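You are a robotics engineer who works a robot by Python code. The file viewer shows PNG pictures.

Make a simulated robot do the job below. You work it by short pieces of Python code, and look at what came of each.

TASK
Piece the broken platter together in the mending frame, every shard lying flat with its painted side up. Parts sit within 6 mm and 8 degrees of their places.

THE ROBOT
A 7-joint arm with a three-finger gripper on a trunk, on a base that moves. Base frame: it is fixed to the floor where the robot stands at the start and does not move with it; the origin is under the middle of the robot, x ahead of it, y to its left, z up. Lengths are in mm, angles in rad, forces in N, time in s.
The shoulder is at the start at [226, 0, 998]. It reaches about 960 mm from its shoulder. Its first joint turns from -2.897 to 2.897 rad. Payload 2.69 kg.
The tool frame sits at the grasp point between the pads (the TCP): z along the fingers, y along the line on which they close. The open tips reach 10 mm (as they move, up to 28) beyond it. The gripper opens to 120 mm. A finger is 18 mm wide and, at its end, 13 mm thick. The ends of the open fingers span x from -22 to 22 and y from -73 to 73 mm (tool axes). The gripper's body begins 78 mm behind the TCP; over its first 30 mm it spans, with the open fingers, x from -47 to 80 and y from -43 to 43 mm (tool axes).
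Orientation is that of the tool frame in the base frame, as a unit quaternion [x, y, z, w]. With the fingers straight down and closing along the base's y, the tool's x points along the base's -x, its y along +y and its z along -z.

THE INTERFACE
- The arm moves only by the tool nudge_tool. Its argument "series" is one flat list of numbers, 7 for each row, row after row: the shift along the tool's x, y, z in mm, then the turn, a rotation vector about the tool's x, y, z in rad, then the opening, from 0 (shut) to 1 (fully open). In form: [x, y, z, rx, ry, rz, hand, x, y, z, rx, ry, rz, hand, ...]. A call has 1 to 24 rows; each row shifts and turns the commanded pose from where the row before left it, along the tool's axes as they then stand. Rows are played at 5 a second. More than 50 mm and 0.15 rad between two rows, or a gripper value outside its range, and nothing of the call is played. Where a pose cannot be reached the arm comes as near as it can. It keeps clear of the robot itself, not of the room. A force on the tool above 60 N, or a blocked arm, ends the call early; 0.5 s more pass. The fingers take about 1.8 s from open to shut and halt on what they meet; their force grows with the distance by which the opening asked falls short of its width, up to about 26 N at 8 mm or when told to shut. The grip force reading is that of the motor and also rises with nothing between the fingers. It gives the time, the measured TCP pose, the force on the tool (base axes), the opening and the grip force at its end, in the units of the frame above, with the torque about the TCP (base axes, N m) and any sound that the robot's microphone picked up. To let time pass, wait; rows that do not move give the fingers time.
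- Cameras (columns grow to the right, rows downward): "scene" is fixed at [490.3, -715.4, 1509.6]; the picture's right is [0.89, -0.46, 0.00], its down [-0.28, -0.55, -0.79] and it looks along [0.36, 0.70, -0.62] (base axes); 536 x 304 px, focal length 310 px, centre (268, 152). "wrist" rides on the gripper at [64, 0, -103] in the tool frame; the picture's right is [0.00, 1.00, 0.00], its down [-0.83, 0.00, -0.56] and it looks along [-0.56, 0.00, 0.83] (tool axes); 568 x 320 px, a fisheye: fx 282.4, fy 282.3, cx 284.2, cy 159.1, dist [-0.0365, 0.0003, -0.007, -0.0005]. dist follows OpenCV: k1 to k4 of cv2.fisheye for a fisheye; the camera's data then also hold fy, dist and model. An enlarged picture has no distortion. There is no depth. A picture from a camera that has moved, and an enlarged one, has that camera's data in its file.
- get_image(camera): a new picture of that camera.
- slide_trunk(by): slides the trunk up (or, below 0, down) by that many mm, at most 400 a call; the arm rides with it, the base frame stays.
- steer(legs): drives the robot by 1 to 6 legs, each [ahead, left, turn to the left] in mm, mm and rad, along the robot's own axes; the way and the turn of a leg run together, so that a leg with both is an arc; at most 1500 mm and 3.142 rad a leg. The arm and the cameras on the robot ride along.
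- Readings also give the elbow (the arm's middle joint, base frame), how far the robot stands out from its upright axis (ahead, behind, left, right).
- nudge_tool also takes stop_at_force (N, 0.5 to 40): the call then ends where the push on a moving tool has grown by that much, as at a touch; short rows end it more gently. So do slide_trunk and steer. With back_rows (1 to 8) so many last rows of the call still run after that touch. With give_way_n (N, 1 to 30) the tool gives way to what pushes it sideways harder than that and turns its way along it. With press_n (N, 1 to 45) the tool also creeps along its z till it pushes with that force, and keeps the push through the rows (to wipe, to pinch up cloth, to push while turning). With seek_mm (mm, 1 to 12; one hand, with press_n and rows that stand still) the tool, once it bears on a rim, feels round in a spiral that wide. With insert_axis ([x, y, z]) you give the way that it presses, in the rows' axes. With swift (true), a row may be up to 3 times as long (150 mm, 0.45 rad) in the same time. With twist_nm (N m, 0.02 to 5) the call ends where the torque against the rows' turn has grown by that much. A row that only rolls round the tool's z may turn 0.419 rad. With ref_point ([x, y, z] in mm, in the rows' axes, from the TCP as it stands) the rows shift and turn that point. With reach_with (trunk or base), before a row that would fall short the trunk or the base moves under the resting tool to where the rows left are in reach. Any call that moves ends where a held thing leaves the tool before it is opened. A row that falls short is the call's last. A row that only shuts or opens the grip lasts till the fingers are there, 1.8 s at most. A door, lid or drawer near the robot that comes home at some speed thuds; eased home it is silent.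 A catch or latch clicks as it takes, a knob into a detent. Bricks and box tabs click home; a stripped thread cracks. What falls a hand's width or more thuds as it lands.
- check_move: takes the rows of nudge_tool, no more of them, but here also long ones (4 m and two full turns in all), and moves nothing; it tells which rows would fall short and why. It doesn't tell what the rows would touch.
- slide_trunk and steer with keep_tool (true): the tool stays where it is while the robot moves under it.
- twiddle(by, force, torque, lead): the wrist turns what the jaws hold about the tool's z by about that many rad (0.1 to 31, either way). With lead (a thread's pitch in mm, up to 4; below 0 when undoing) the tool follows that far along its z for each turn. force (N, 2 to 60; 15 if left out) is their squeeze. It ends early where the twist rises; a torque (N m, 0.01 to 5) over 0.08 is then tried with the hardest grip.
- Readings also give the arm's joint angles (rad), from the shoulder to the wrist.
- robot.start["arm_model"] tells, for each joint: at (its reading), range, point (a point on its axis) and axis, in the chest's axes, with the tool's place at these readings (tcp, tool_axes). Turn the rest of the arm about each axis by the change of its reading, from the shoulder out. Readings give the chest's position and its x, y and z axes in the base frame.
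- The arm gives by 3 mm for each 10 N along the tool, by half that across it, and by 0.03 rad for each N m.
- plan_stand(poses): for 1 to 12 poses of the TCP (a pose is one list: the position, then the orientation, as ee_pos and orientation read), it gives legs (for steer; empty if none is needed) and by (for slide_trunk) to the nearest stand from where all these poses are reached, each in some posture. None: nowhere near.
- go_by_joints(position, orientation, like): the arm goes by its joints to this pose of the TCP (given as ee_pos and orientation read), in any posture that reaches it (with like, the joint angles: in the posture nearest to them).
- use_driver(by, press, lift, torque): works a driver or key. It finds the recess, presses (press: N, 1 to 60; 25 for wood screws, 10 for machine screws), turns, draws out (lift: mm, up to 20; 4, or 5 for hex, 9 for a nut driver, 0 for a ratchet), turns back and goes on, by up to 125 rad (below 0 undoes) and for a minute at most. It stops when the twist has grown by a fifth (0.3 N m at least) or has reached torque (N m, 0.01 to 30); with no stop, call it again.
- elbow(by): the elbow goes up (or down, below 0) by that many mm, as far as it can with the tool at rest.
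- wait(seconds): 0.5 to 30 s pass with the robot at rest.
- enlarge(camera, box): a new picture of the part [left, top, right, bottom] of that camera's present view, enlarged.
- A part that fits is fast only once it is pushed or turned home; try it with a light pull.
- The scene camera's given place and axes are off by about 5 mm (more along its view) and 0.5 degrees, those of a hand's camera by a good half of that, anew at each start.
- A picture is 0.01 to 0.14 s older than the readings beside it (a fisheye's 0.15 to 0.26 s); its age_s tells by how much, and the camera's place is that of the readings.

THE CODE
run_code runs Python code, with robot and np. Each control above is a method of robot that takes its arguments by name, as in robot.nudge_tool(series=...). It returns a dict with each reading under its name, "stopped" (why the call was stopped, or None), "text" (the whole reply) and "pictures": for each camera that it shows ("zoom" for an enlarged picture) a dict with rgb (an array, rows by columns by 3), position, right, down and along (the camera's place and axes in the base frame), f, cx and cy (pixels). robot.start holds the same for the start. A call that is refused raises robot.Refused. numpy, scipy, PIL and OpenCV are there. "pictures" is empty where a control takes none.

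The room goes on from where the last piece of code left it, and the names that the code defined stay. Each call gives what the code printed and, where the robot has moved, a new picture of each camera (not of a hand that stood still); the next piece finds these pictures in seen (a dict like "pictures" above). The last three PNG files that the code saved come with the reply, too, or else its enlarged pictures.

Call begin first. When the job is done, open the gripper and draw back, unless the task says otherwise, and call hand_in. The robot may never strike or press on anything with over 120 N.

Request:
begin()

```text
The code runs in /workdir/runs/start0.
t: 0.0
ee_pos: [574.1, 16.9, 1051.1]
orientation: [0.001, 1.0, 0.001, 0.0]
force: [0.3, -0.3, 0.2]
ft_torque: [-0.03, 0.03, 0.03]
gripper_width: 120.0
grasp_force: 0.2
joint angles: [-1.138, 1.902, 0.951, 1.988, 0.976, 1.95, 2.068]
elbow: [390.6, 294.5, 1133.2]
trunk travel left (down, up): [-575.0, 38.0]
robot x, y, heading: [3.4, -1.3, 0.003]
stands out: [623.0, 306.0, 356.0, 306.0]
chest position: [126.8, -0.1, 998.4]
chest axes: [[1.0, 0.0, 0.0], [0.0, 1.0, 0.0], [0.0, 0.0, 1.0]]
at 0 s; pictures: scene, wrist
```

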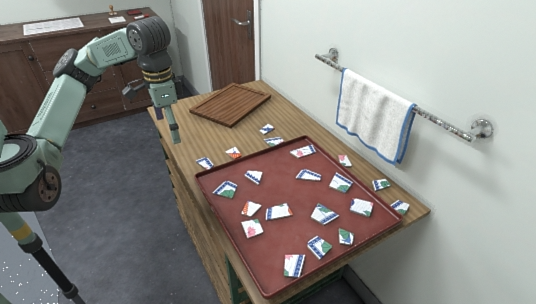

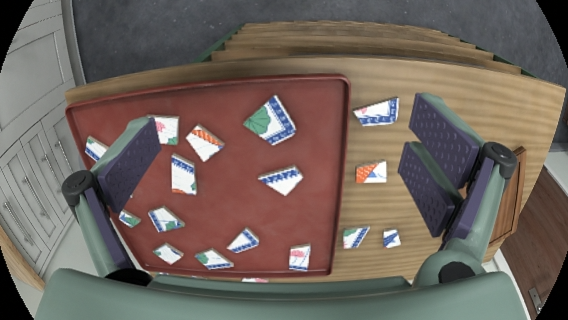

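```python
print(robot.start.keys())
print(robot.start['arm_model'])
print(robot.start['text'])
for k,p in robot.start['pictures'].items(): print(k,{a:b for a,b in p.items() if a!='rgb'})
from PIL import Image
r=robot.enlarge(camera='scene',box=[170,70,290,140]); Image.fromarray(r['pictures']['zoom']['rgb']).save('a.png'); print(r['pictures']['zoom']['rgb'].shape,r['text'])
r=robot.enlarge(camera='scene',box=[170,110,440,304]); Image.fromarray(r['pictures']['zoom']['rgb']).save('b.png'); print(r['pictures']['zoom']['rgb'].shape)
print({a:b for a,b in r['pictures']['zoom'].items() if a!='rgb'})
```

```text
dict_keys(['stopped', 'text', 't', 'ee_pos', 'orientation', 'force', 'ft_torque', 'gripper_width', 'grasp_force', 'joint angles', 'elbow', 'trunk travel left (down, up)', 'robot x, y, heading', 'stands out', 'chest position', 'chest axes', 'pictures', 'arm_model'])
{'at': [-1.13813, 1.90328, 0.95173, 1.98723, 0.97651, 1.94901, 2.06822], 'range': [[-2.86234, 2.86234], [-1.15192, 2.16421], [-2.56563, 2.56563], [0.03491, 2.56563], [-2.86234, 2.86234], [-2.00713, 2.00713], [-3.00197, 3.00197]], 'point': [[100.0, 0.0, 100.0], [100.0, 0.0, 0.0], [142.8, 92.7, 35.2], [266.0, 290.8, 136.9], [339.2, 217.1, 197.8], [447.7, 17.2, 288.3], [447.7, 17.1, 218.3]], 'axis': [[0.0, 0.0, -1.0], [0.9078, -0.4193, 0.0], [0.3964, 0.8581, 0.3264], [0.6383, -0.002, -0.7698], [0.4432, -0.8167, 0.3697], [0.8789, 0.477, 0.0001], [0.0003, -0.0004, -1.0]], 'slides': [False, False, False, False, False, False, False], 'tcp': [447.8, 17.1, 52.9], 'tool_axes': [[-1.0, 0.0002, -0.0003], [0.0002, 1.0, -0.0004], [0.0003, -0.0004, -1.0]]}
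t: 0.0
ee_pos: [574.1, 16.9, 1051.1]
orientation: [0.001, 1.0, 0.001, 0.0]
force: [0.3, -0.3, 0.2]
ft_torque: [-0.03, 0.03, 0.03]
gripper_width: 120.0
grasp_force: 0.2
joint angles: [-1.138, 1.902, 0.951, 1.988, 0.976, 1.95, 2.068]
elbow: [390.6, 294.5, 1133.2]
trunk travel left (down, up): [-575.0, 38.0]
robot x, y, heading: [3.4, -1.3, 0.003]
stands out: [623.0, 306.0, 356.0, 306.0]
chest position: [126.8, -0.1, 998.4]
chest axes: [[1.0, 0.0, 0.0], [0.0, 1.0, 0.0], [0.0, 0.0, 1.0]]
scene {'position': array([ 490.3, -715.4, 1509.6]), 'right': array([ 0.8868, -0.4621,  0.    ]), 'down': array([-0.2842, -0.5455, -0.7885]), 'along': array([ 0.3644,  0.6992, -0.6151]), 'f': 310.2, 'cx': 268.0, 'cy': 152.0, 'age_s': 0.126}
wrist {'position': array([ 507.2,   16.6, 1154.7]), 'right': array([-4.2e-03,  1.0e+00, -9.0e-04]), 'down': array([0.8311, 0.004 , 0.556 ]), 'along': array([ 0.556 ,  0.0016, -0.8311]), 'f': 282.4, 'cx': 284.2, 'cy': 159.1, 'fy': 282.3, 'dist': array([-0.0365,  0.0003, -0.007 , -0.0005]), 'model': 'fisheye', 'age_s': 0.246}
(304, 536, 3) 4.34 times; it has an f, cx and cy of its own
(304, 536, 3)
{'position': array([ 490.3, -715.4, 1509.6]), 'right': array([ 0.8868, -0.4621,  0.    ]), 'down': array([-0.2842, -0.5455, -0.7885]), 'along': array([ 0.3644,  0.6992, -0.6151]), 'f': 486.0, 'cx': 210.0, 'cy': 65.8, 'age_s': 0.126}
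at 0 s; pictures: a.png, b.png
```

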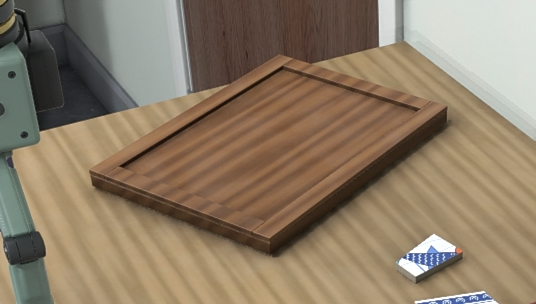

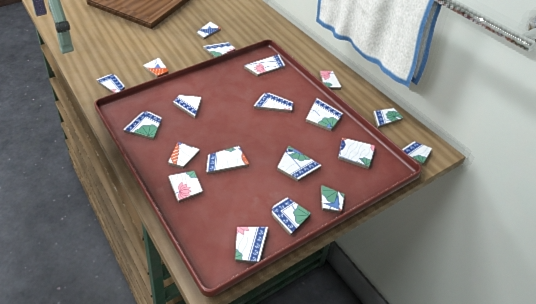

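```python
import cv2, pickle, os, time
from scipy.spatial.transform import Rotation as Rot
np.set_printoptions(precision=3,suppress=True,linewidth=160)
def camR(p): return np.array([p['right'],p['down'],p['along']],float)  # world->cam rows
def rays(p,uv):
    uv=np.atleast_2d(np.array(uv,float))
    if p.get('model')=='fisheye':
        x=(uv[:,0]-p['cx'])/p['f']; y=(uv[:,1]-p['cy'])/p['fy']
        td=np.hypot(x,y); th=td.copy(); k=p['dist']
        for _ in range(10):
            t2=th*th
            f=th*(1+k[0]*t2+k[1]*t2**2+k[2]*t2**3+k[3]*t2**4)-td
            df=1+3*k[0]*t2+5*k[1]*t2**2+7*k[2]*t2**3+9*k[3]*t2**4
            th-=f/df
        s=np.sin(th)/np.maximum(td,1e-9)
        d=np.stack([x*s,y*s,np.cos(th)],1)
    else:
        d=np.stack([(uv[:,0]-p['cx'])/p['f'],(uv[:,1]-p['cy'])/p['f'],np.ones(len(uv))],1)
        d/=np.linalg.norm(d,axis=1)[:,None]
    return d@camR(p)
def proj(p,X):
    X=np.array(X,float); sh=X.shape[:-1]
    c=(X.reshape(-1,3)-p['position'])@camR(p).T
    if p.get('model')=='fisheye':
        r=np.hypot(c[:,0],c[:,1]); th=np.arctan2(r,c[:,2]); k=p['dist']; t2=th*th
        td=th*(1+k[0]*t2+k[1]*t2**2+k[2]*t2**3+k[3]*t2**4)
        s=td/np.maximum(r,1e-9)
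        uv=np.stack([p['cx']+p['f']*c[:,0]*s,p['cy']+p['fy']*c[:,1]*s],1)
        uv[th>1.4]=-1e4
    else:
        z=np.maximum(c[:,2],1e-6)
        uv=np.stack([p['cx']+p['f']*c[:,0]/z,p['cy']+p['f']*c[:,1]/z],1)
    return uv.reshape(sh+(2,))
def onz(p,uv,z):
    d=rays(p,uv); t=(z-p['position'][2])/d[:,2]
    return p['position']+d*t[:,None]
def tri(obs):
    A=np.zeros((3,3));b=np.zeros(3)
    for p,uv in obs:
        d=rays(p,uv)[0]; M=np.eye(3)-np.outer(d,d); A+=M; b+=M@p['position']
    X=np.linalg.solve(A,b)
    return X,[np.linalg.norm(np.cross(X-p['position'],rays(p,uv)[0])) for p,uv in obs]
S0=robot.start['pictures']['scene'];W0=robot.start['pictures']['wrist']
for a,b in [((226,189),(272,121)),((254,176),(281,180)),((204,162),(378,111)),((233,152),(371,172)),((267,129),(391,238)),((302,151),(300,258)),((251,208),(205,142))]:
    print(tri([(S0,a),(W0,b)]))
```

```text
(array([700.028,  -0.036, 777.075]), [np.float64(7.505611557890518), np.float64(7.504850881269082)])
(array([811.082,  13.689, 776.761]), [np.float64(6.753667935419139), np.float64(6.752875013646689)])
(array([677.301, 159.221, 783.845]), [np.float64(8.190493472684853), np.float64(8.189908485993247)])
(array([797.025, 171.925, 775.874]), [np.float64(8.598121651300753), np.float64(8.59744061340465)])
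(array([996.262, 268.935, 762.628]), [np.float64(7.219674052068763), np.float64(7.21897747372622)])
(array([1037.379,   56.443,  775.992]), [np.float64(6.068880142316785), np.float64(6.067936177642394)])
(array([ 739.469, -110.403,  772.385]), [np.float64(7.9895070835443835), np.float64(7.988703141884474)])
at 0 s; pictures: none, as the robot has not moved
```

```python
def ortho(p,x0,x1,y0,y1,z,res=1.0,interp=cv2.INTER_CUBIC):
    # picture up = +x, left = +y
    xs=np.arange(x1,x0,-res); ys=np.arange(y1,y0,-res)
    X,Y=np.meshgrid(xs,ys,indexing='ij')
    uv=proj(p,np.stack([X,Y,np.full_like(X,z)],-1)).astype(np.float32)
    return cv2.remap(p['rgb'],uv[...,0],uv[...,1],interp)
def grid(im,x1,y1,res,step=100):
    im=im.copy()
    for x in np.arange(np.floor(x1/step)*step,x1-im.shape[0]*res,-step):
        r=int(round((x1-x)/res)); cv2.line(im,(0,r),(im.shape[1],r),(255,255,0),1); cv2.putText(im,str(int(x)),(2,r-2),0,0.4,(255,255,0))
    for y in np.arange(np.floor(y1/step)*step,y1-im.shape[1]*res,-step):
        c=int(round((y1-y)/res)); cv2.line(im,(c,0),(c,im.shape[0]),(255,255,0),1); cv2.putText(im,str(int(y)),(c+2,12),0,0.4,(255,255,0))
    return im
def save(im,n): Image.fromarray(im).save(n)
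save(grid(ortho(S0,450,1300,-600,850,768,1.3),1300,850,1.3),'a.png')
save(grid(ortho(W0,450,1300,-600,850,768,1.3),1300,850,1.3),'b.png')
```

```text
at 0 s; pictures: a.png, b.png
```

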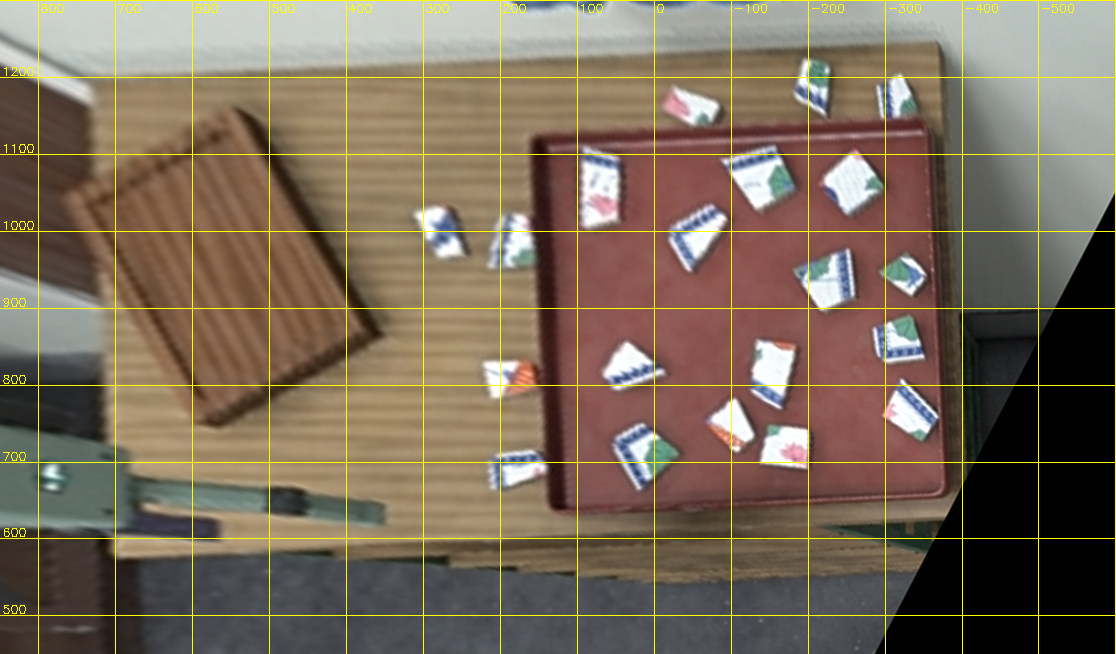

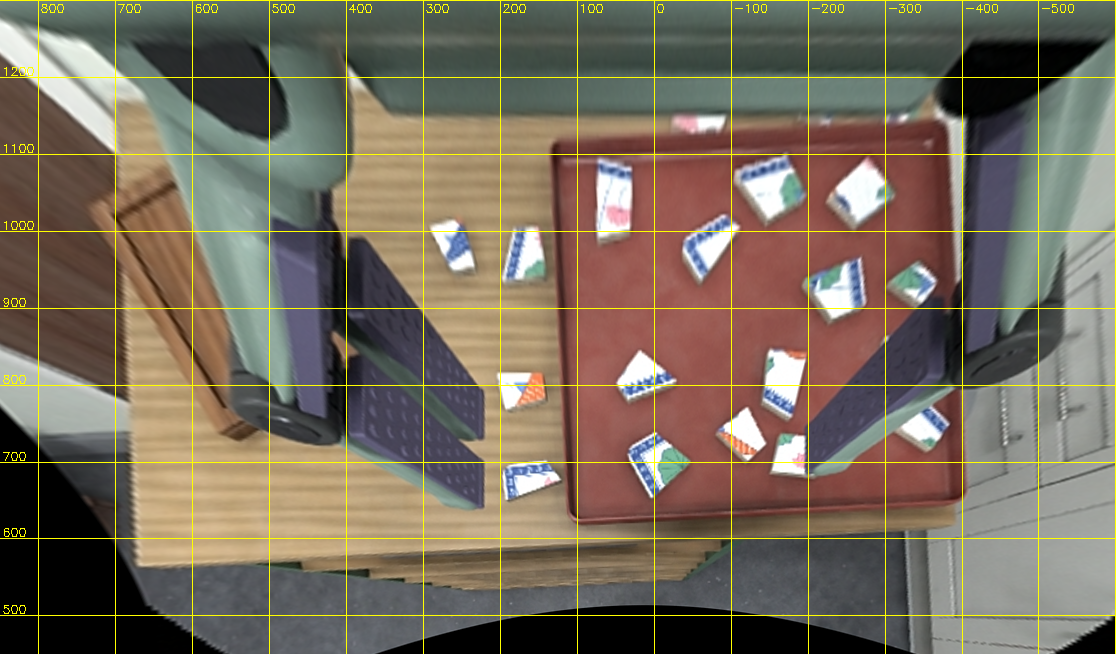

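```python
ST={'r':robot.start}
def upd(r):
    ST['r']=r; return r
def pose():
    r=ST['r']; return np.array(r['ee_pos'],float),Rot.from_quat(r['orientation']).as_matrix()
def Rdown(yaw=0.0,tilt=0.0):
    # yaw 0: tool x = -base x, tool y = +base y. tilt>0: fingers lean toward the camera's side (camera looks more straight down)
    R0=np.array([[-1,0,0],[0,1,0],[0,0,-1]],float)
    return Rot.from_euler('z',yaw).as_matrix()@R0@Rot.from_euler('y',tilt).as_matrix()
GR={'h':1.0}
def rows_to(p0,R0,p1,R1,h,step=45,rstep=0.14,via=None):
    rv=Rot.from_matrix(R0.T@R1).as_rotvec()
    if via is not None: rv=via
    n=int(max(1,np.ceil(np.linalg.norm(p1-p0)/step),np.ceil(np.linalg.norm(rv)/rstep)))
    rows=[];R=R0.copy();d=(p1-p0)/n
    for i in range(n):
        rows.append(list(R.T@d)+list(rv/n)+[h]); R=R@Rot.from_rotvec(rv/n).as_matrix()
    return rows
def flat(rows): return [float(v) for r in rows for v in r]
def brief(r=None):
    r=r or ST['r']
    print('pos',r['ee_pos'],'F',r['force'],'w',r['gripper_width'],'gf',r['grasp_force'],'q',r['joint angles'],'base',r['robot x, y, heading'],'stopped',r['stopped'])
def goto(p1,R1=None,h=None,step=45,rstep=0.14,via=None,**kw):
    p0,R0=pose(); p1=np.array(p1,float)
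    if R1 is None: R1=R0
    if h is None: h=GR['h']
    GR['h']=h
    rows=rows_to(p0,R0,p1,R1,h,step,rstep,via)
    for i in range(0,len(rows),24):
        r=upd(robot.nudge_tool(series=flat(rows[i:i+24]),**kw))
        if r['stopped']: print('STOPPED',r['stopped']); break
    return r
def chk(p1,R1,via=None):
    p0,R0=pose()
    rv=Rot.from_matrix(R0.T@R1).as_rotvec() if via is None else via
    return robot.check_move(series=flat([list(R0.T@(np.array(p1,float)-p0))+list(rv)+[GR['h']]]))['text']
r=upd(robot.steer(legs=[[180,0,0]])); print(r['text'])
```

```text
t: 1.8
ee_pos: [754.5, 16.0, 1050.6]
orientation: [0.001, 1.0, 0.001, 0.0]
force: [0.0, -0.1, -0.8]
ft_torque: [-0.04, -0.02, -0.01]
gripper_width: 120.0
grasp_force: 0.1
joint angles: [-1.138, 1.904, 0.951, 1.988, 0.977, 1.95, 2.068]
elbow: [573.2, 290.2, 1135.6]
trunk travel left (down, up): [-575.0, 38.0]
robot x, y, heading: [182.6, 0.8, -0.003]
stands out: [623.0, 306.0, 356.0, 306.0]
chest position: [305.8, 0.1, 999.1]
chest axes: [[1.0, -0.0009, -0.0002], [0.0009, 1.0, 0.0], [0.0002, 0.0, 1.0]]
at 2 s; pictures: scene, wrist
```

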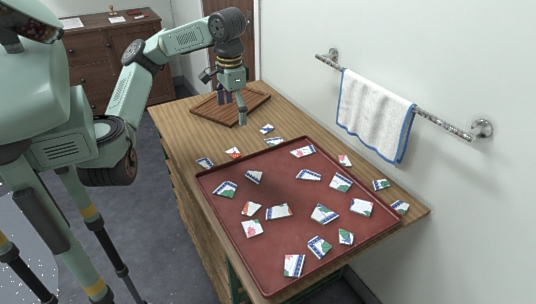

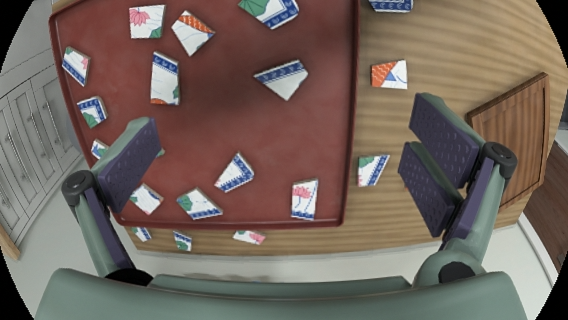

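```python
def cam_in_tool(p,r):
    R=Rot.from_quat(r['orientation']).as_matrix()
    return R.T@(p['position']-np.array(r['ee_pos'])), (camR(p)@R)
print(cam_in_tool(W0,robot.start)); print(cam_in_tool(seen['wrist'],ST['r']))
print(type(ST['r']['ee_pos']),ST['r']['ee_pos'],ST['r']['orientation'])
t=time.time()
r=robot.enlarge(camera='wrist',box=[120,0,320,113]); z=r['pictures']['zoom']; save(z['rgb'],'a.png'); print(r.keys(),r['text'],{a:b for a,b in z.items() if a!='rgb'},time.time()-t)
r=robot.enlarge(camera='wrist',box=[235,50,330,104]); z=r['pictures']['zoom']; save(z['rgb'],'b.png'); print(r['text'],{a:b for a,b in z.items() if a!='rgb'},time.time()-t)
r=robot.get_image(camera='wrist'); print(r.keys(),r['text'],{a:b for a,b in r['pictures']['wrist'].items() if a!='rgb'})
```

```text
(array([  66.899,   -0.227, -103.601]), array([[ 0.006,  1.   ,  0.003],
       [-0.831,  0.007, -0.556],
       [-0.556,  0.001,  0.831]]))
(array([  65.101,    0.677, -103.599]), array([[ 0.006,  1.   ,  0.003],
       [-0.831,  0.006, -0.556],
       [-0.556,  0.001,  0.831]]))
<class 'list'> [754.5, 16.0, 1050.6] [0.001, 1.0, 0.001, 0.0]
dict_keys(['stopped', 'text', '2.15 times; it has an f, cx and cy of its own', 'pictures']) 2.15 times; it has an f, cx and cy of its own {'position': array([ 689.4,   16.6, 1154.2]), 'right': array([-0.004,  1.   , -0.001]), 'down': array([0.831, 0.004, 0.556]), 'along': array([ 0.556,  0.002, -0.831]), 'f': 607.6, 'cx': 479.6, 'cy': 566.7, 'age_s': 0.252} 1.5626516342163086
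5.58 times; it has an f, cx and cy of its own {'position': array([ 689.4,   16.6, 1154.2]), 'right': array([-0.004,  1.   , -0.001]), 'down': array([0.831, 0.004, 0.556]), 'along': array([ 0.556,  0.002, -0.831]), 'f': 1577.0, 'cx': 294.2, 'cy': 766.9, 'age_s': 0.252} 2.8053531646728516
dict_keys(['stopped', 'text', 'taken', 'pictures']) taken {'position': array([ 689.4,   16.6, 1154.2]), 'right': array([-0.004,  1.   , -0.001]), 'down': array([0.831, 0.004, 0.556]), 'along': array([ 0.556,  0.002, -0.831]), 'f': 282.4, 'cx': 284.2, 'cy': 159.1, 'fy': 282.3, 'dist': array([-0.036,  0.   , -0.007, -0.001]), 'model': 'fisheye', 'age_s': 0.252}
at 2 s; pictures: a.png, b.png
```

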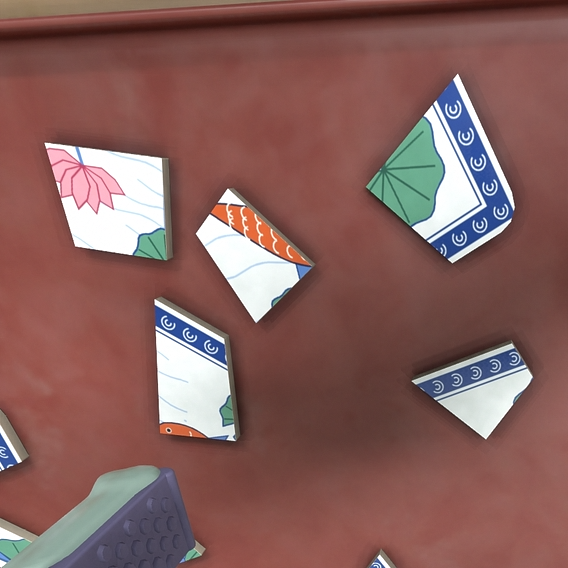

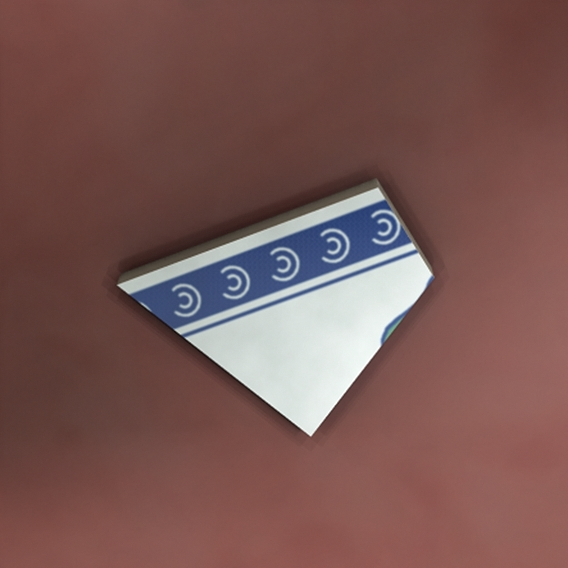

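```python
VIEWS=[]
def wrist():
    return robot.get_image(camera='wrist')['pictures']['wrist']
def zoom_at(w,X,half,tag=None):
    X=np.array(X,float)
    P=np.array([X+[half*np.cos(a),half*np.sin(a),0] for a in np.linspace(0,2*np.pi,16,endpoint=False)])
    uv=proj(w,P); l,t=uv.min(0); r_,b=uv.max(0)
    l=max(0,l);t=max(0,t);r_=min(568,r_);b=min(320,b)
    if r_-l<10 or b-t<10: return None
    z=robot.enlarge(camera='wrist',box=[int(l),int(t),int(np.ceil(r_)),int(np.ceil(b))])['pictures']['zoom']
    z=dict(z); z['ee']=np.array(ST['r']['ee_pos']); z['quat']=np.array(ST['r']['orientation']); z['tag']=tag; z['q']=np.array(ST['r']['joint angles']); z['t']=ST['r']['t']
    VIEWS.append(z); return z
SH0={0:(700,0),1:(810,15),2:(740,-110),3:(710,-170),4:(805,-170),5:(750,-340),6:(850,-320),7:(930,-330),8:(925,-235),9:(1050,-270),10:(1060,-150),11:(985,-70),12:(1040,50),13:(675,165),14:(795,170),15:(970,165),16:(980,260),17:(1150,-60),18:(1180,-215),19:(1165,-325)}
def look_pose(X,dist,yaw,tilt,off=0.0):
    # camera at dist from X, X seen 'off' rad above picture centre
    R=Rdown(yaw,tilt); a=0.59-off
    d=R@np.array([-np.sin(a),0,np.cos(a)])
    c=np.array(X,float)-d*dist
    return c-R@np.array([65,0,-103.5]),R
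def montage(ims,cols,size=None):
    if size: ims=[cv2.resize(i,size,interpolation=cv2.INTER_AREA) for i in ims]
    ims=list(ims)
    while len(ims)%cols: ims.append(np.zeros_like(ims[0]))
    return np.vstack([np.hstack(ims[i:i+cols]) for i in range(0,len(ims),cols)])
w=wrist()
for k in [1,2,3,4]: zoom_at(w,[*SH0[k],775],65,('c0',k))
C=[770,-80,775]
for yaw,tilt,d in [(0,0.25,380),(1.57,0.25,380),(3.14,0.25,380),(3.14,0,300),(4.3,0,350)]:
    p,R=look_pose(C,d,yaw,tilt,0.25); print(p,chk(p,R))
```

```text
[ 773.219  -80.    1037.098] every row is in reach
[ 770.003  -76.781 1037.098] every row is in reach
[ 766.781  -79.995 1037.098] would fall short: row 1 (row 1: joint 6, 7 at its end (1 is at the shoulder); short by 62.0 mm and 2.042 rad; another posture of the arm reaches the last pose; with reach_with the robot looks for a place from which the rows are in reach)
[805.046 -80.056 954.326] would fall short: row 1 (row 1: joint 6, 7 at its end (1 is at the shoulder); short by 94.0 mm and 2.059 rad; another posture of the arm reaches the last pose; with reach_with the robot looks for a place from which the rows are in reach)
[ 790.73   -32.615 1001.464] would fall short: row 1 (row 1: joint 6, 7 at its end (1 is at the shoulder); short by 36.0 mm and 0.942 rad; another posture of the arm reaches the last pose; with reach_with the robot looks for a place from which the rows are in reach)
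at 2 s; pictures: scene, wrist, 011_zoom.png, 012_zoom.png, 013_zoom.png
```

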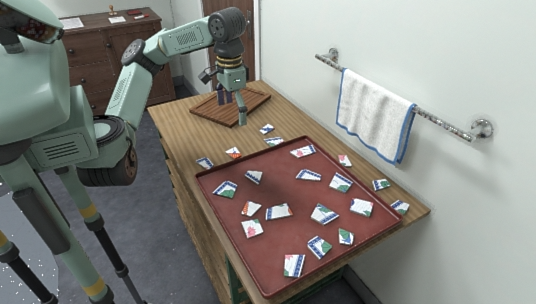

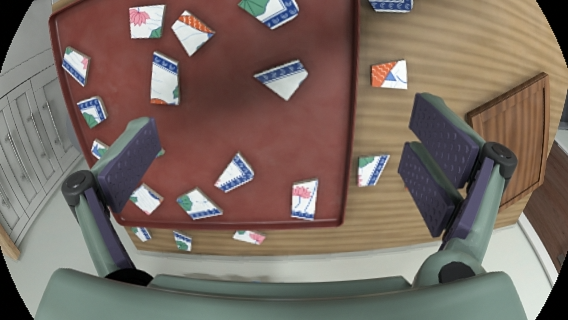

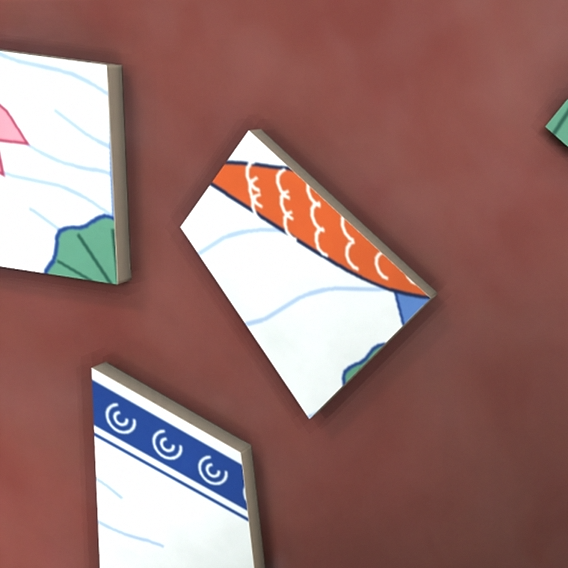

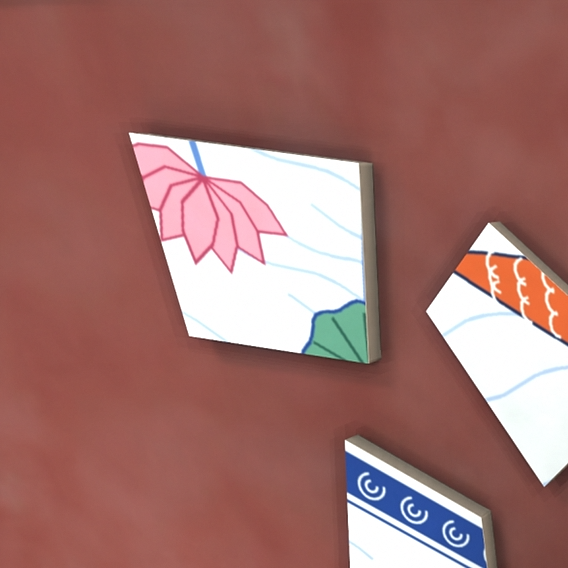

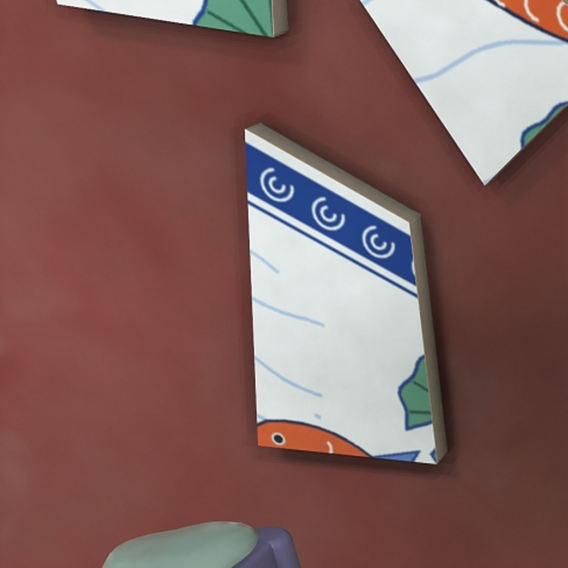

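```python
CUR={'yaw':0.0,'tilt':0.0}
def path_rows(wps,h=None,step=45,rstep=0.14):
    # wps: list of (p,yaw,tilt); starts from the measured pose
    p,R=pose(); y0,t0=CUR['yaw'],CUR['tilt']; rows=[]
    h=GR['h'] if h is None else h
    for (p1,y1,t1) in wps:
        p1=np.array(p1,float); ps=p.copy()
        n=int(max(1,np.ceil(np.linalg.norm(p1-ps)/step),np.ceil((np.hypot(y1-y0,t1-t0))/rstep)))
        for i in range(1,n+1):
            f=i/n; pn=ps+(p1-ps)*f; Rn=Rdown(y0+(y1-y0)*f,t0+(t1-t0)*f)
            rows.append(list(R.T@(pn-p))+list(Rot.from_matrix(R.T@Rn).as_rotvec())+[h]); p,R=pn,Rn
        y0,t0=y1,t1
    return rows
def sync_cur():
    p,R=pose(); yv=R[:,1]; y=np.arctan2(-yv[0],yv[1])
    y+=2*np.pi*np.round((CUR['yaw']-y)/(2*np.pi))
    M=Rdown(y,0).T@R
    CUR['yaw']=y; CUR['tilt']=np.arctan2(M[0,2],M[2,2])
def chkp(wps):
    rows=path_rows(wps,step=150,rstep=0.4)
    return robot.check_move(series=flat(rows))['text']
def go(p1,yaw=None,tilt=None,h=None,step=45,rstep=0.14,check=True,**kw):
    yaw=CUR['yaw'] if yaw is None else yaw; tilt=CUR['tilt'] if tilt is None else tilt
    if check:
        t=chkp([(p1,yaw,tilt)])
        if not t.startswith('every row'): raise RuntimeError('unreachable: '+t)
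    if h is not None: GR['h']=h
    rows=path_rows([(p1,yaw,tilt)],None,step,rstep)
    y0=CUR['yaw']
    for i in range(0,len(rows),24):
        r=upd(robot.nudge_tool(series=flat(rows[i:i+24]),**kw))
        CUR['yaw']=y0+(yaw-y0)*min(1,(i+24)/len(rows)); sync_cur()
        if r['stopped']: print('STOPPED',r['stopped']); break
    return r
def still(s=0.5):
    return upd(robot.wait(seconds=s))
for j,(yaw,tilt,d) in enumerate([(0,0.25,330),(1.57,0.25,380),(3.14,0.25,380),(3.14,0,300),(4.3,0,350)]):
    p,R=look_pose(C,d,yaw,tilt,0.25)
    go(p,yaw,tilt); still(); brief()
    w=wrist()
    for k in [1,2,3,4]: zoom_at(w,[*SH0[k],775],60,('c%d'%(j+1),k))
    print(cam_in_tool(w,ST['r'])[0])
save(montage([v['rgb'] for v in VIEWS],4,(250,250)),'a.png')
```

```text
pos [781.1, -80.6, 988.4] F [0.0, 0.1, -0.4] w 120.0 gf 0.0 q [-0.841, 1.96, 1.269, 1.854, 0.878, 1.831, 1.984] base [183.1, 0.8, -0.003] stopped None
[  67.289   -0.429 -102.984]
pos [765.7, -76.0, 1036.1] F [-0.7, -0.1, 0.1] w 120.0 gf 0.0 q [-1.07, 1.934, 1.031, 2.002, 0.885, 1.637, 0.428] base [183.1, 0.8, -0.003] stopped None
[  64.366   -0.228 -104.334]
pos [766.7, -79.1, 1037.5] F [-0.5, -0.2, -0.1] w 120.0 gf 0.0 q [-1.007, 2.011, 0.974, 2.126, 1.117, 1.712, -1.288] base [183.1, 0.8, -0.003] stopped None
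[  63.989    0.04  -103.151]
pos [805.8, -79.4, 954.2] F [0.0, -0.1, 0.2] w 120.0 gf 0.1 q [-0.88, 1.908, 1.251, 1.986, 1.126, 1.71, -1.192] base [183.1, 0.8, -0.003] stopped None
[  63.79     2.1   -102.656]
pos [792.3, -32.6, 1001.5] F [0.1, 0.0, 0.4] w 120.0 gf 0.1 q [-1.047, 2.0, 1.169, 1.984, 1.014, 1.73, -2.225] base [183.1, 0.8, -0.003] stopped None
[  63.299   -0.45  -103.125]
at 14 s; pictures: scene, wrist, a.png
```

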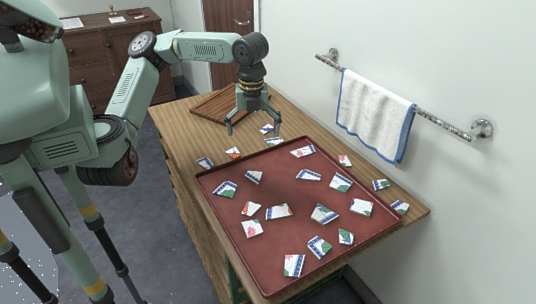

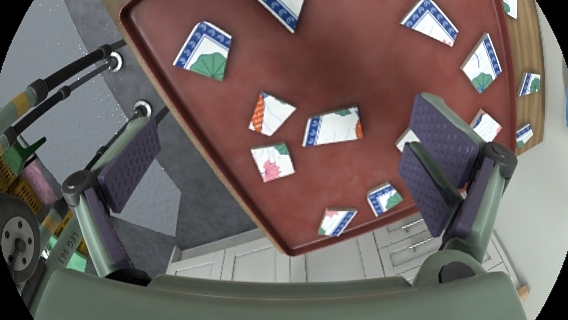

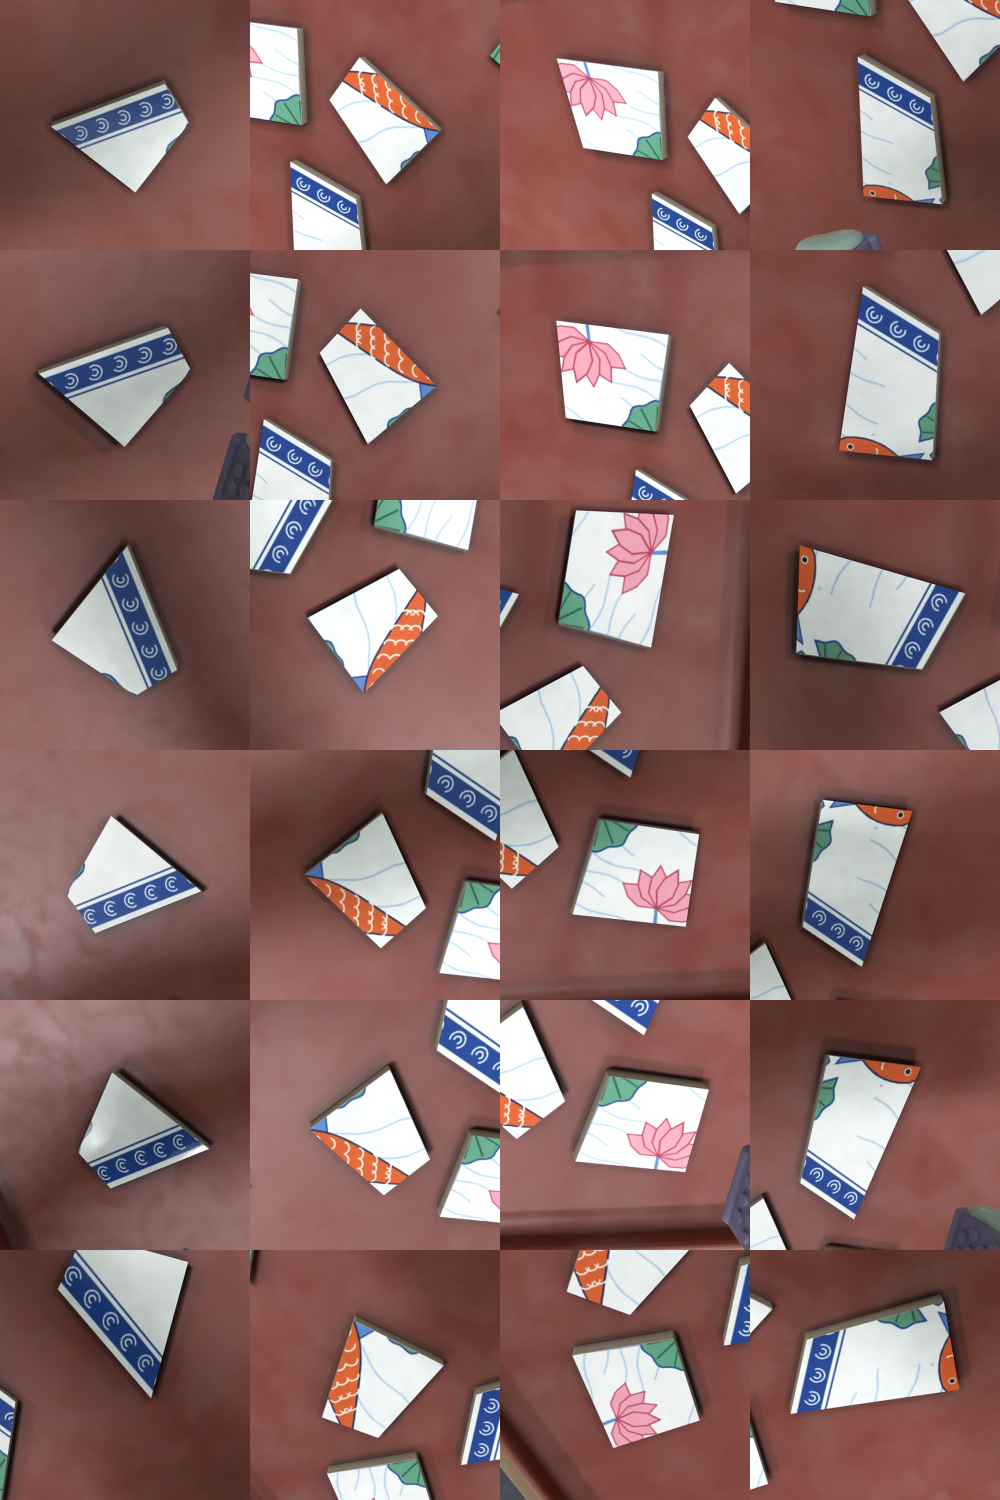

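```python
from scipy import ndimage as ndi
def topmask(im):
    f=cv2.GaussianBlur(im,(0,0),0.8).astype(float)+1; R,G,B=f[...,0],f[...,1],f[...,2]
    white=(B/R>0.90)&(G/R>0.92)&(G>120)
    blue=(B>R*1.25)&(B>G*1.05)&(B>45)&(G>R*1.05)
    green=(G>R*1.18)&(G>50)
    pink=(R>175)&(B>G*1.04)&(B>115)
    pink2=(R>150)&(B>G*1.2)
    orange=(R>140)&(B<0.36*R)&(G<0.58*R)
    return (white|blue|green|pink|pink2|orange)
def patch(v,c,z,half=60,res=0.2):
    return ortho(v,c[0]-half,c[0]+half,c[1]-half,c[1]+half,z,res,cv2.INTER_LINEAR)
def px2w(P,c,half=60,res=0.2):
    P=np.atleast_2d(P); return np.stack([c[0]+half-P[:,1]*res,c[1]+half-P[:,0]*res],1)
def w2px(P,c,half=60,res=0.2):
    P=np.atleast_2d(P); return np.stack([(c[1]+half-P[:,1])/res,(c[0]+half-P[:,0])/res],1)
def parea(P): return 0.5*np.sum(P[:,0]*np.roll(P[:,1],-1)-P[:,1]*np.roll(P[:,0],-1))
def pcent(P):
    Q=np.roll(P,-1,0); cr=P[:,0]*Q[:,1]-P[:,1]*Q[:,0]; return ((P+Q)*cr[:,None]).sum(0)/(3*cr.sum())
def outline(v,c,z,half=60,res=0.2,eps=0.9):
    im=patch(v,c,z,half,res); m=topmask(im).astype(np.uint8)
    m=cv2.morphologyEx(m,cv2.MORPH_OPEN,np.ones((3,3),np.uint8))
    m=cv2.morphologyEx(m,cv2.MORPH_CLOSE,cv2.getStructuringElement(cv2.MORPH_ELLIPSE,(9,9)))
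    m=ndi.binary_fill_holes(m); lab,n=ndi.label(m)
    best=None
    for i in range(1,n+1):
        a=(lab==i); s=a.sum()*res*res
        if s<400: continue
        cy,cx=ndi.center_of_mass(a); d=np.hypot(cy-half/res,cx-half/res)
        if best is None or d<best[0]: best=(d,a)
    a=best[1].astype(np.uint8)
    cnt=max(cv2.findContours(a,cv2.RETR_EXTERNAL,cv2.CHAIN_APPROX_NONE)[0],key=len)
    hull=cv2.convexHull(cnt); P=cv2.approxPolyDP(hull,eps/res,True)[:,0].astype(float)
    pts=cnt[:,0].astype(float)
    # drop tiny edges / near-straight vertices
    def inter(l1,l2):
        return np.linalg.solve(np.array([l1[0],l2[0]]),np.array([l1[1],l2[1]]))
    def fit(P):
        L=[]
        for i in range(len(P)):
            A,B=P[i],P[(i+1)%len(P)]; l=np.linalg.norm(B-A); t=(B-A)/l; nn=np.array([t[1],-t[0]])
            if nn@(A-P.mean(0))<0: nn=-nn
            d0=nn@A
            for tol in (1.2/res,0.5/res,0.3/res):
                s=(pts-A)@t; sel=(s>0.1*l)&(s<0.9*l)&(np.abs(pts@nn-d0)<tol)
                if sel.sum()<6: break
                q=pts[sel]; mu=q.mean(0); n2=np.linalg.svd(q-mu,full_matrices=False)[2][1]; nn=n2*np.sign(n2@nn); d0=nn@mu
            L.append((nn,d0+0.5,l))
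        return L
    L=fit(P); L=[l for l in L if l[2]*res>3.5]
    ch=True
    while ch:
        ch=False
        for i in range(len(L)):
            j=(i+1)%len(L)
            if L[i][0]@L[j][0]>np.cos(np.radians(7)):
                L.pop(i if L[i][2]<L[j][2] else j); ch=True; break
    P=np.array([inter(L[i-1],L[i]) for i in range(len(L))])
    L=fit(P); P=np.array([inter(L[i-1],L[i]) for i in range(len(L))])
    Wp=px2w(P,c,half,res)
    if parea(Wp)<0: Wp=Wp[::-1]
    dbg=im.copy(); cv2.polylines(dbg,[np.round(P*16).astype(np.int32)],True,(255,255,0),1,cv2.LINE_AA,4)
    for q in P: cv2.circle(dbg,tuple(np.round(q).astype(int)),5,(0,255,255),1)
    return Wp,dbg
ims=[]
for v in VIEWS:
    P,d=outline(v,SH0[v['tag'][1]],775); v['poly']=P; ims.append(d); print(v['tag'],len(P),pcent(P),round(parea(P)))
save(montage(ims,6,(260,260)),'a.png')
```

```text
('c0', 1) 4 [808.466  16.779] 2314
('c0', 2) 4 [ 735.206 -111.417] 2064
('c0', 3) 4 [ 708.726 -180.205] 2598
('c0', 4) 4 [ 805.257 -162.404] 3242
('c1', 1) 4 [808.484  15.998] 2342
('c1', 2) 4 [ 734.568 -112.754] 2100
('c1', 3) 4 [ 707.927 -182.056] 2625
('c1', 4) 4 [ 805.141 -164.286] 3304
('c2', 1) 4 [813.256  15.226] 2353
('c2', 2) 4 [ 739.195 -113.857] 2095
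('c2', 3) 4 [ 712.546 -183.084] 2618
('c2', 4) 4 [ 809.79  -165.276] 3294
('c3', 1) 4 [814.077  19.432] 2353
('c3', 2) 4 [ 740.473 -109.086] 2081
('c3', 3) 4 [ 713.916 -178.313] 2605
('c3', 4) 4 [ 810.939 -160.445] 3280
('c4', 1) 4 [815.759  16.806] 2313
('c4', 2) 4 [ 742.238 -111.366] 2082
('c4', 3) 4 [ 715.701 -180.246] 2596
('c4', 4) 4 [ 812.417 -162.471] 3270
('c5', 1) 5 [813.629  19.579] 2214
('c5', 2) 4 [ 740.23  -107.761] 2084
('c5', 3) 4 [ 713.842 -176.98 ] 2606
('c5', 4) 4 [ 810.568 -158.745] 3269
at 14 s; pictures: a.png
```

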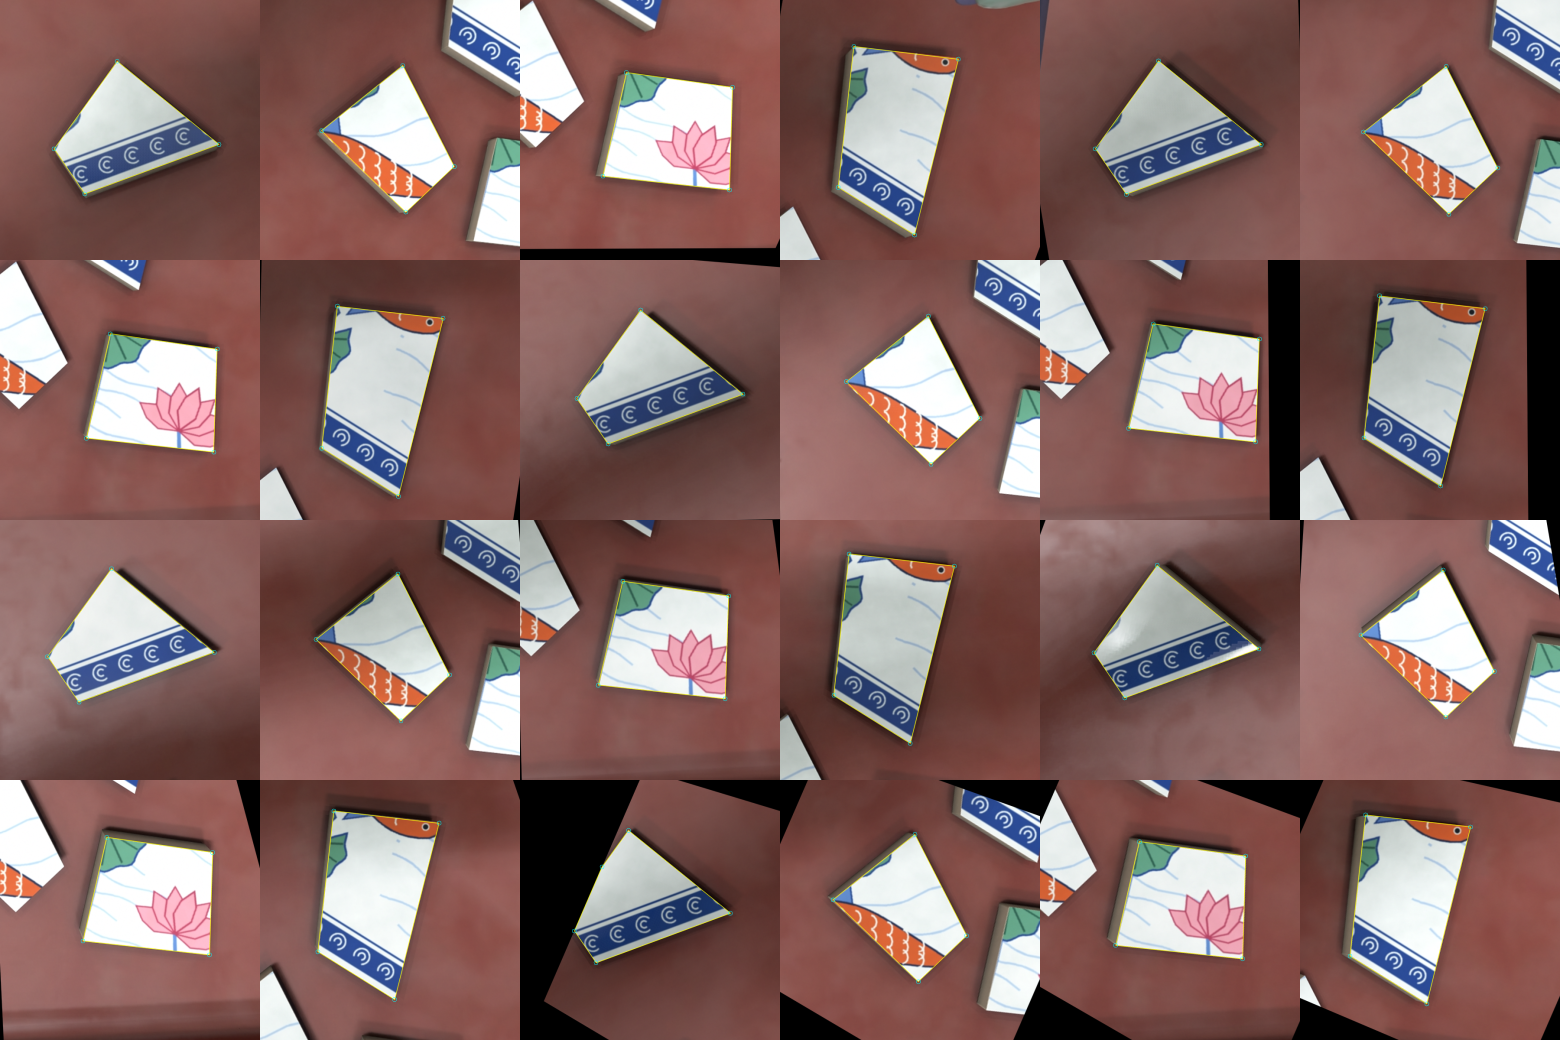

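```python
from scipy.optimize import least_squares
ref={v['tag'][1]:v['poly'] for v in VIEWS if v['tag'][0]=='c1'}
OBS=[]
for v in VIEWS:
    if len(v['poly'])!=4: continue
    k=v['tag'][1]; P=v['poly']
    for j,q in enumerate(ref[k]):
        i=np.argmin(np.linalg.norm(P-q,axis=1))
        OBS.append((v,(k-1)*4+j,proj(v,[*P[i],775])))
def corr(v,m,hyp='A',dp=None):
    o=dict(v); Rc=camR(v)
    U,_,Vt=np.linalg.svd(Rc); Rc=U@Vt
    if hyp=='A': pos=v['position']+Rc.T@m[:3]
    else:
        R=Rot.from_quat(v['quat']).as_matrix(); pos=v['ee']+R@np.array([64,0,-103.])+Rc.T@m[:3]
    Rc=Rot.from_rotvec(m[3:6]).as_matrix()@Rc
    if dp is not None: pos=pos+dp
    o['position']=pos; o['right'],o['down'],o['along']=Rc
    return o
X0=np.vstack([ref[k] for k in [1,2,3,4]])
for hyp in 'AB':
    def res(x):
        m=x[:6]; z=x[6]; X=x[7:].reshape(-1,2); out=[]
        for v,i,uv in OBS: out.append(onz(corr(v,m,hyp),uv,z)[0,:2]-X[i])
        return np.r_[np.ravel(out),m[:3]*0.3]
    s=least_squares(res,np.r_[np.zeros(6),775,X0.ravel()],x_scale=np.r_[1,1,1,.003,.003,.003,np.ones(33)])
    r=s.fun[:-3].reshape(-1,2); print(hyp,s.x[:7],np.degrees(s.x[3:6]),'rms',r.std())
    for t in ['c0','c1','c2','c3','c4','c5']:
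        sel=[o[0]['tag'][0]==t for o in OBS]; print(t,r[sel].mean(0),r[sel].std(0))
print(VIEWS[-1]['position'].tolist(),VIEWS[-1]['right'].tolist())
```

```text
A [ -1.81    4.848   0.971  -0.006  -0.008   0.002 772.259] [-0.37  -0.479  0.132] rms 0.6618165821977604
c0 [0.251 0.088] [0.325 0.45 ]
c1 [-0.646 -0.657] [0.306 0.23 ]
c2 [-0.033  0.162] [0.28  0.137]
c3 [-0.462  1.099] [0.1   0.164]
c4 [-0.168 -0.668] [0.173 0.22 ]
c5 [ 1.411 -0.033] [0.192 0.091]
B [  3.053  -3.389   5.443   0.009   0.007  -0.005 768.177] [ 0.499  0.413 -0.279] rms 0.6196543292732221
c0 [ 0.012 -0.116] [0.133 0.365]
c1 [ 0.345 -0.27 ] [0.158 0.187]
c2 [-0.782 -0.686] [0.232 0.238]
c3 [-0.488  1.052] [0.088 0.141]
c4 [0.029 0.277] [0.269 0.109]
c5 [ 1.179 -0.343] [0.148 0.407]
[817.4, 25.2, 1104.8] [0.9175, -0.3979, 0.0013]
at 14 s; pictures: none, as the robot has not moved
```

```python
C2=[735,-135,772]
j=6
for yaw,tilt,d,off in [(4.7,0,200,0.3),(3.9,0,185,0.35),(3.14,0.3,200,0.25),(3.14,0,200,0.1),(2.3,0,185,0.35),(1.57,0,200,0.25),(1.57,-0.15,280,0.05),(0.8,0,185,0.35),(0,0,200,0.25),(0,0,440,0.3),(-0.7,0.2,200,0.25)]:
    p,R=look_pose(C2,d,yaw,tilt,off)
    assert p[2]>830,p
    try: go(p,yaw,tilt)
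    except RuntimeError as e: print(e); continue
    still(); w=wrist()
    for k in [2,3,4]:
        uv=proj(w,[*SH0[k],772])
        zoom_at(w,[*pcent(ref[k])+[3,2],772],52,('c%d'%j,k))
    print(j,p,np.array(ST['r']['ee_pos'])-p,cam_in_tool(w,ST['r'])[0]); j+=1
ims=[]
for v in VIEWS[24:]:
    try:
        P,d=outline(v,SH0[v['tag'][1]],772); v['poly']=P; ims.append(d)
    except Exception as e: v['poly']=[]; print(v['tag'],e)
save(montage(ims,9,(180,180)),'a.png')
```

```text
6 [ 734.903 -142.809  860.149] [-0.903 -1.991  1.451] [  64.508   -0.82  -102.082]
7 [ 719.737 -149.46   848.198] [ 0.263  0.26  -1.098] [  64.852   -2.029 -103.611]
8 [ 711.487 -134.963  853.754] [0.313 0.163 0.046] [  63.259   -0.495 -102.784]
9 [ 764.125 -135.046  844.967] [-1.925  1.646 -0.167] [  64.016    0.512 -102.646]
10 [ 720.992 -119.322  848.198] [1.908 0.022 1.502] [  63.646    0.814 -101.742]
11 [ 734.999 -136.697  857.051] [-0.999 -1.103 -1.951] [  63.408    0.503 -103.579]
12 [ 734.922 -233.493  895.325] [0.378 0.193 1.575] [  65.064    0.741 -103.876]
13 [ 749.648 -119.918  848.198] [-1.748  0.118 -0.998] [  63.735   -1.237 -103.004]
14 [ 733.303 -135.     857.051] [ 0.597  0.6   -1.251] [  63.781   -1.028 -104.19 ]
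15 [ 674.181 -135.    1090.127] [1.819 0.7   1.373] [  65.502   -1.076 -102.365]
16 [ 746.651 -144.814  855.693] [ 0.049  0.214 -2.093] [  65.469   -0.808 -104.001]
at 36 s; pictures: scene, wrist, a.png
```

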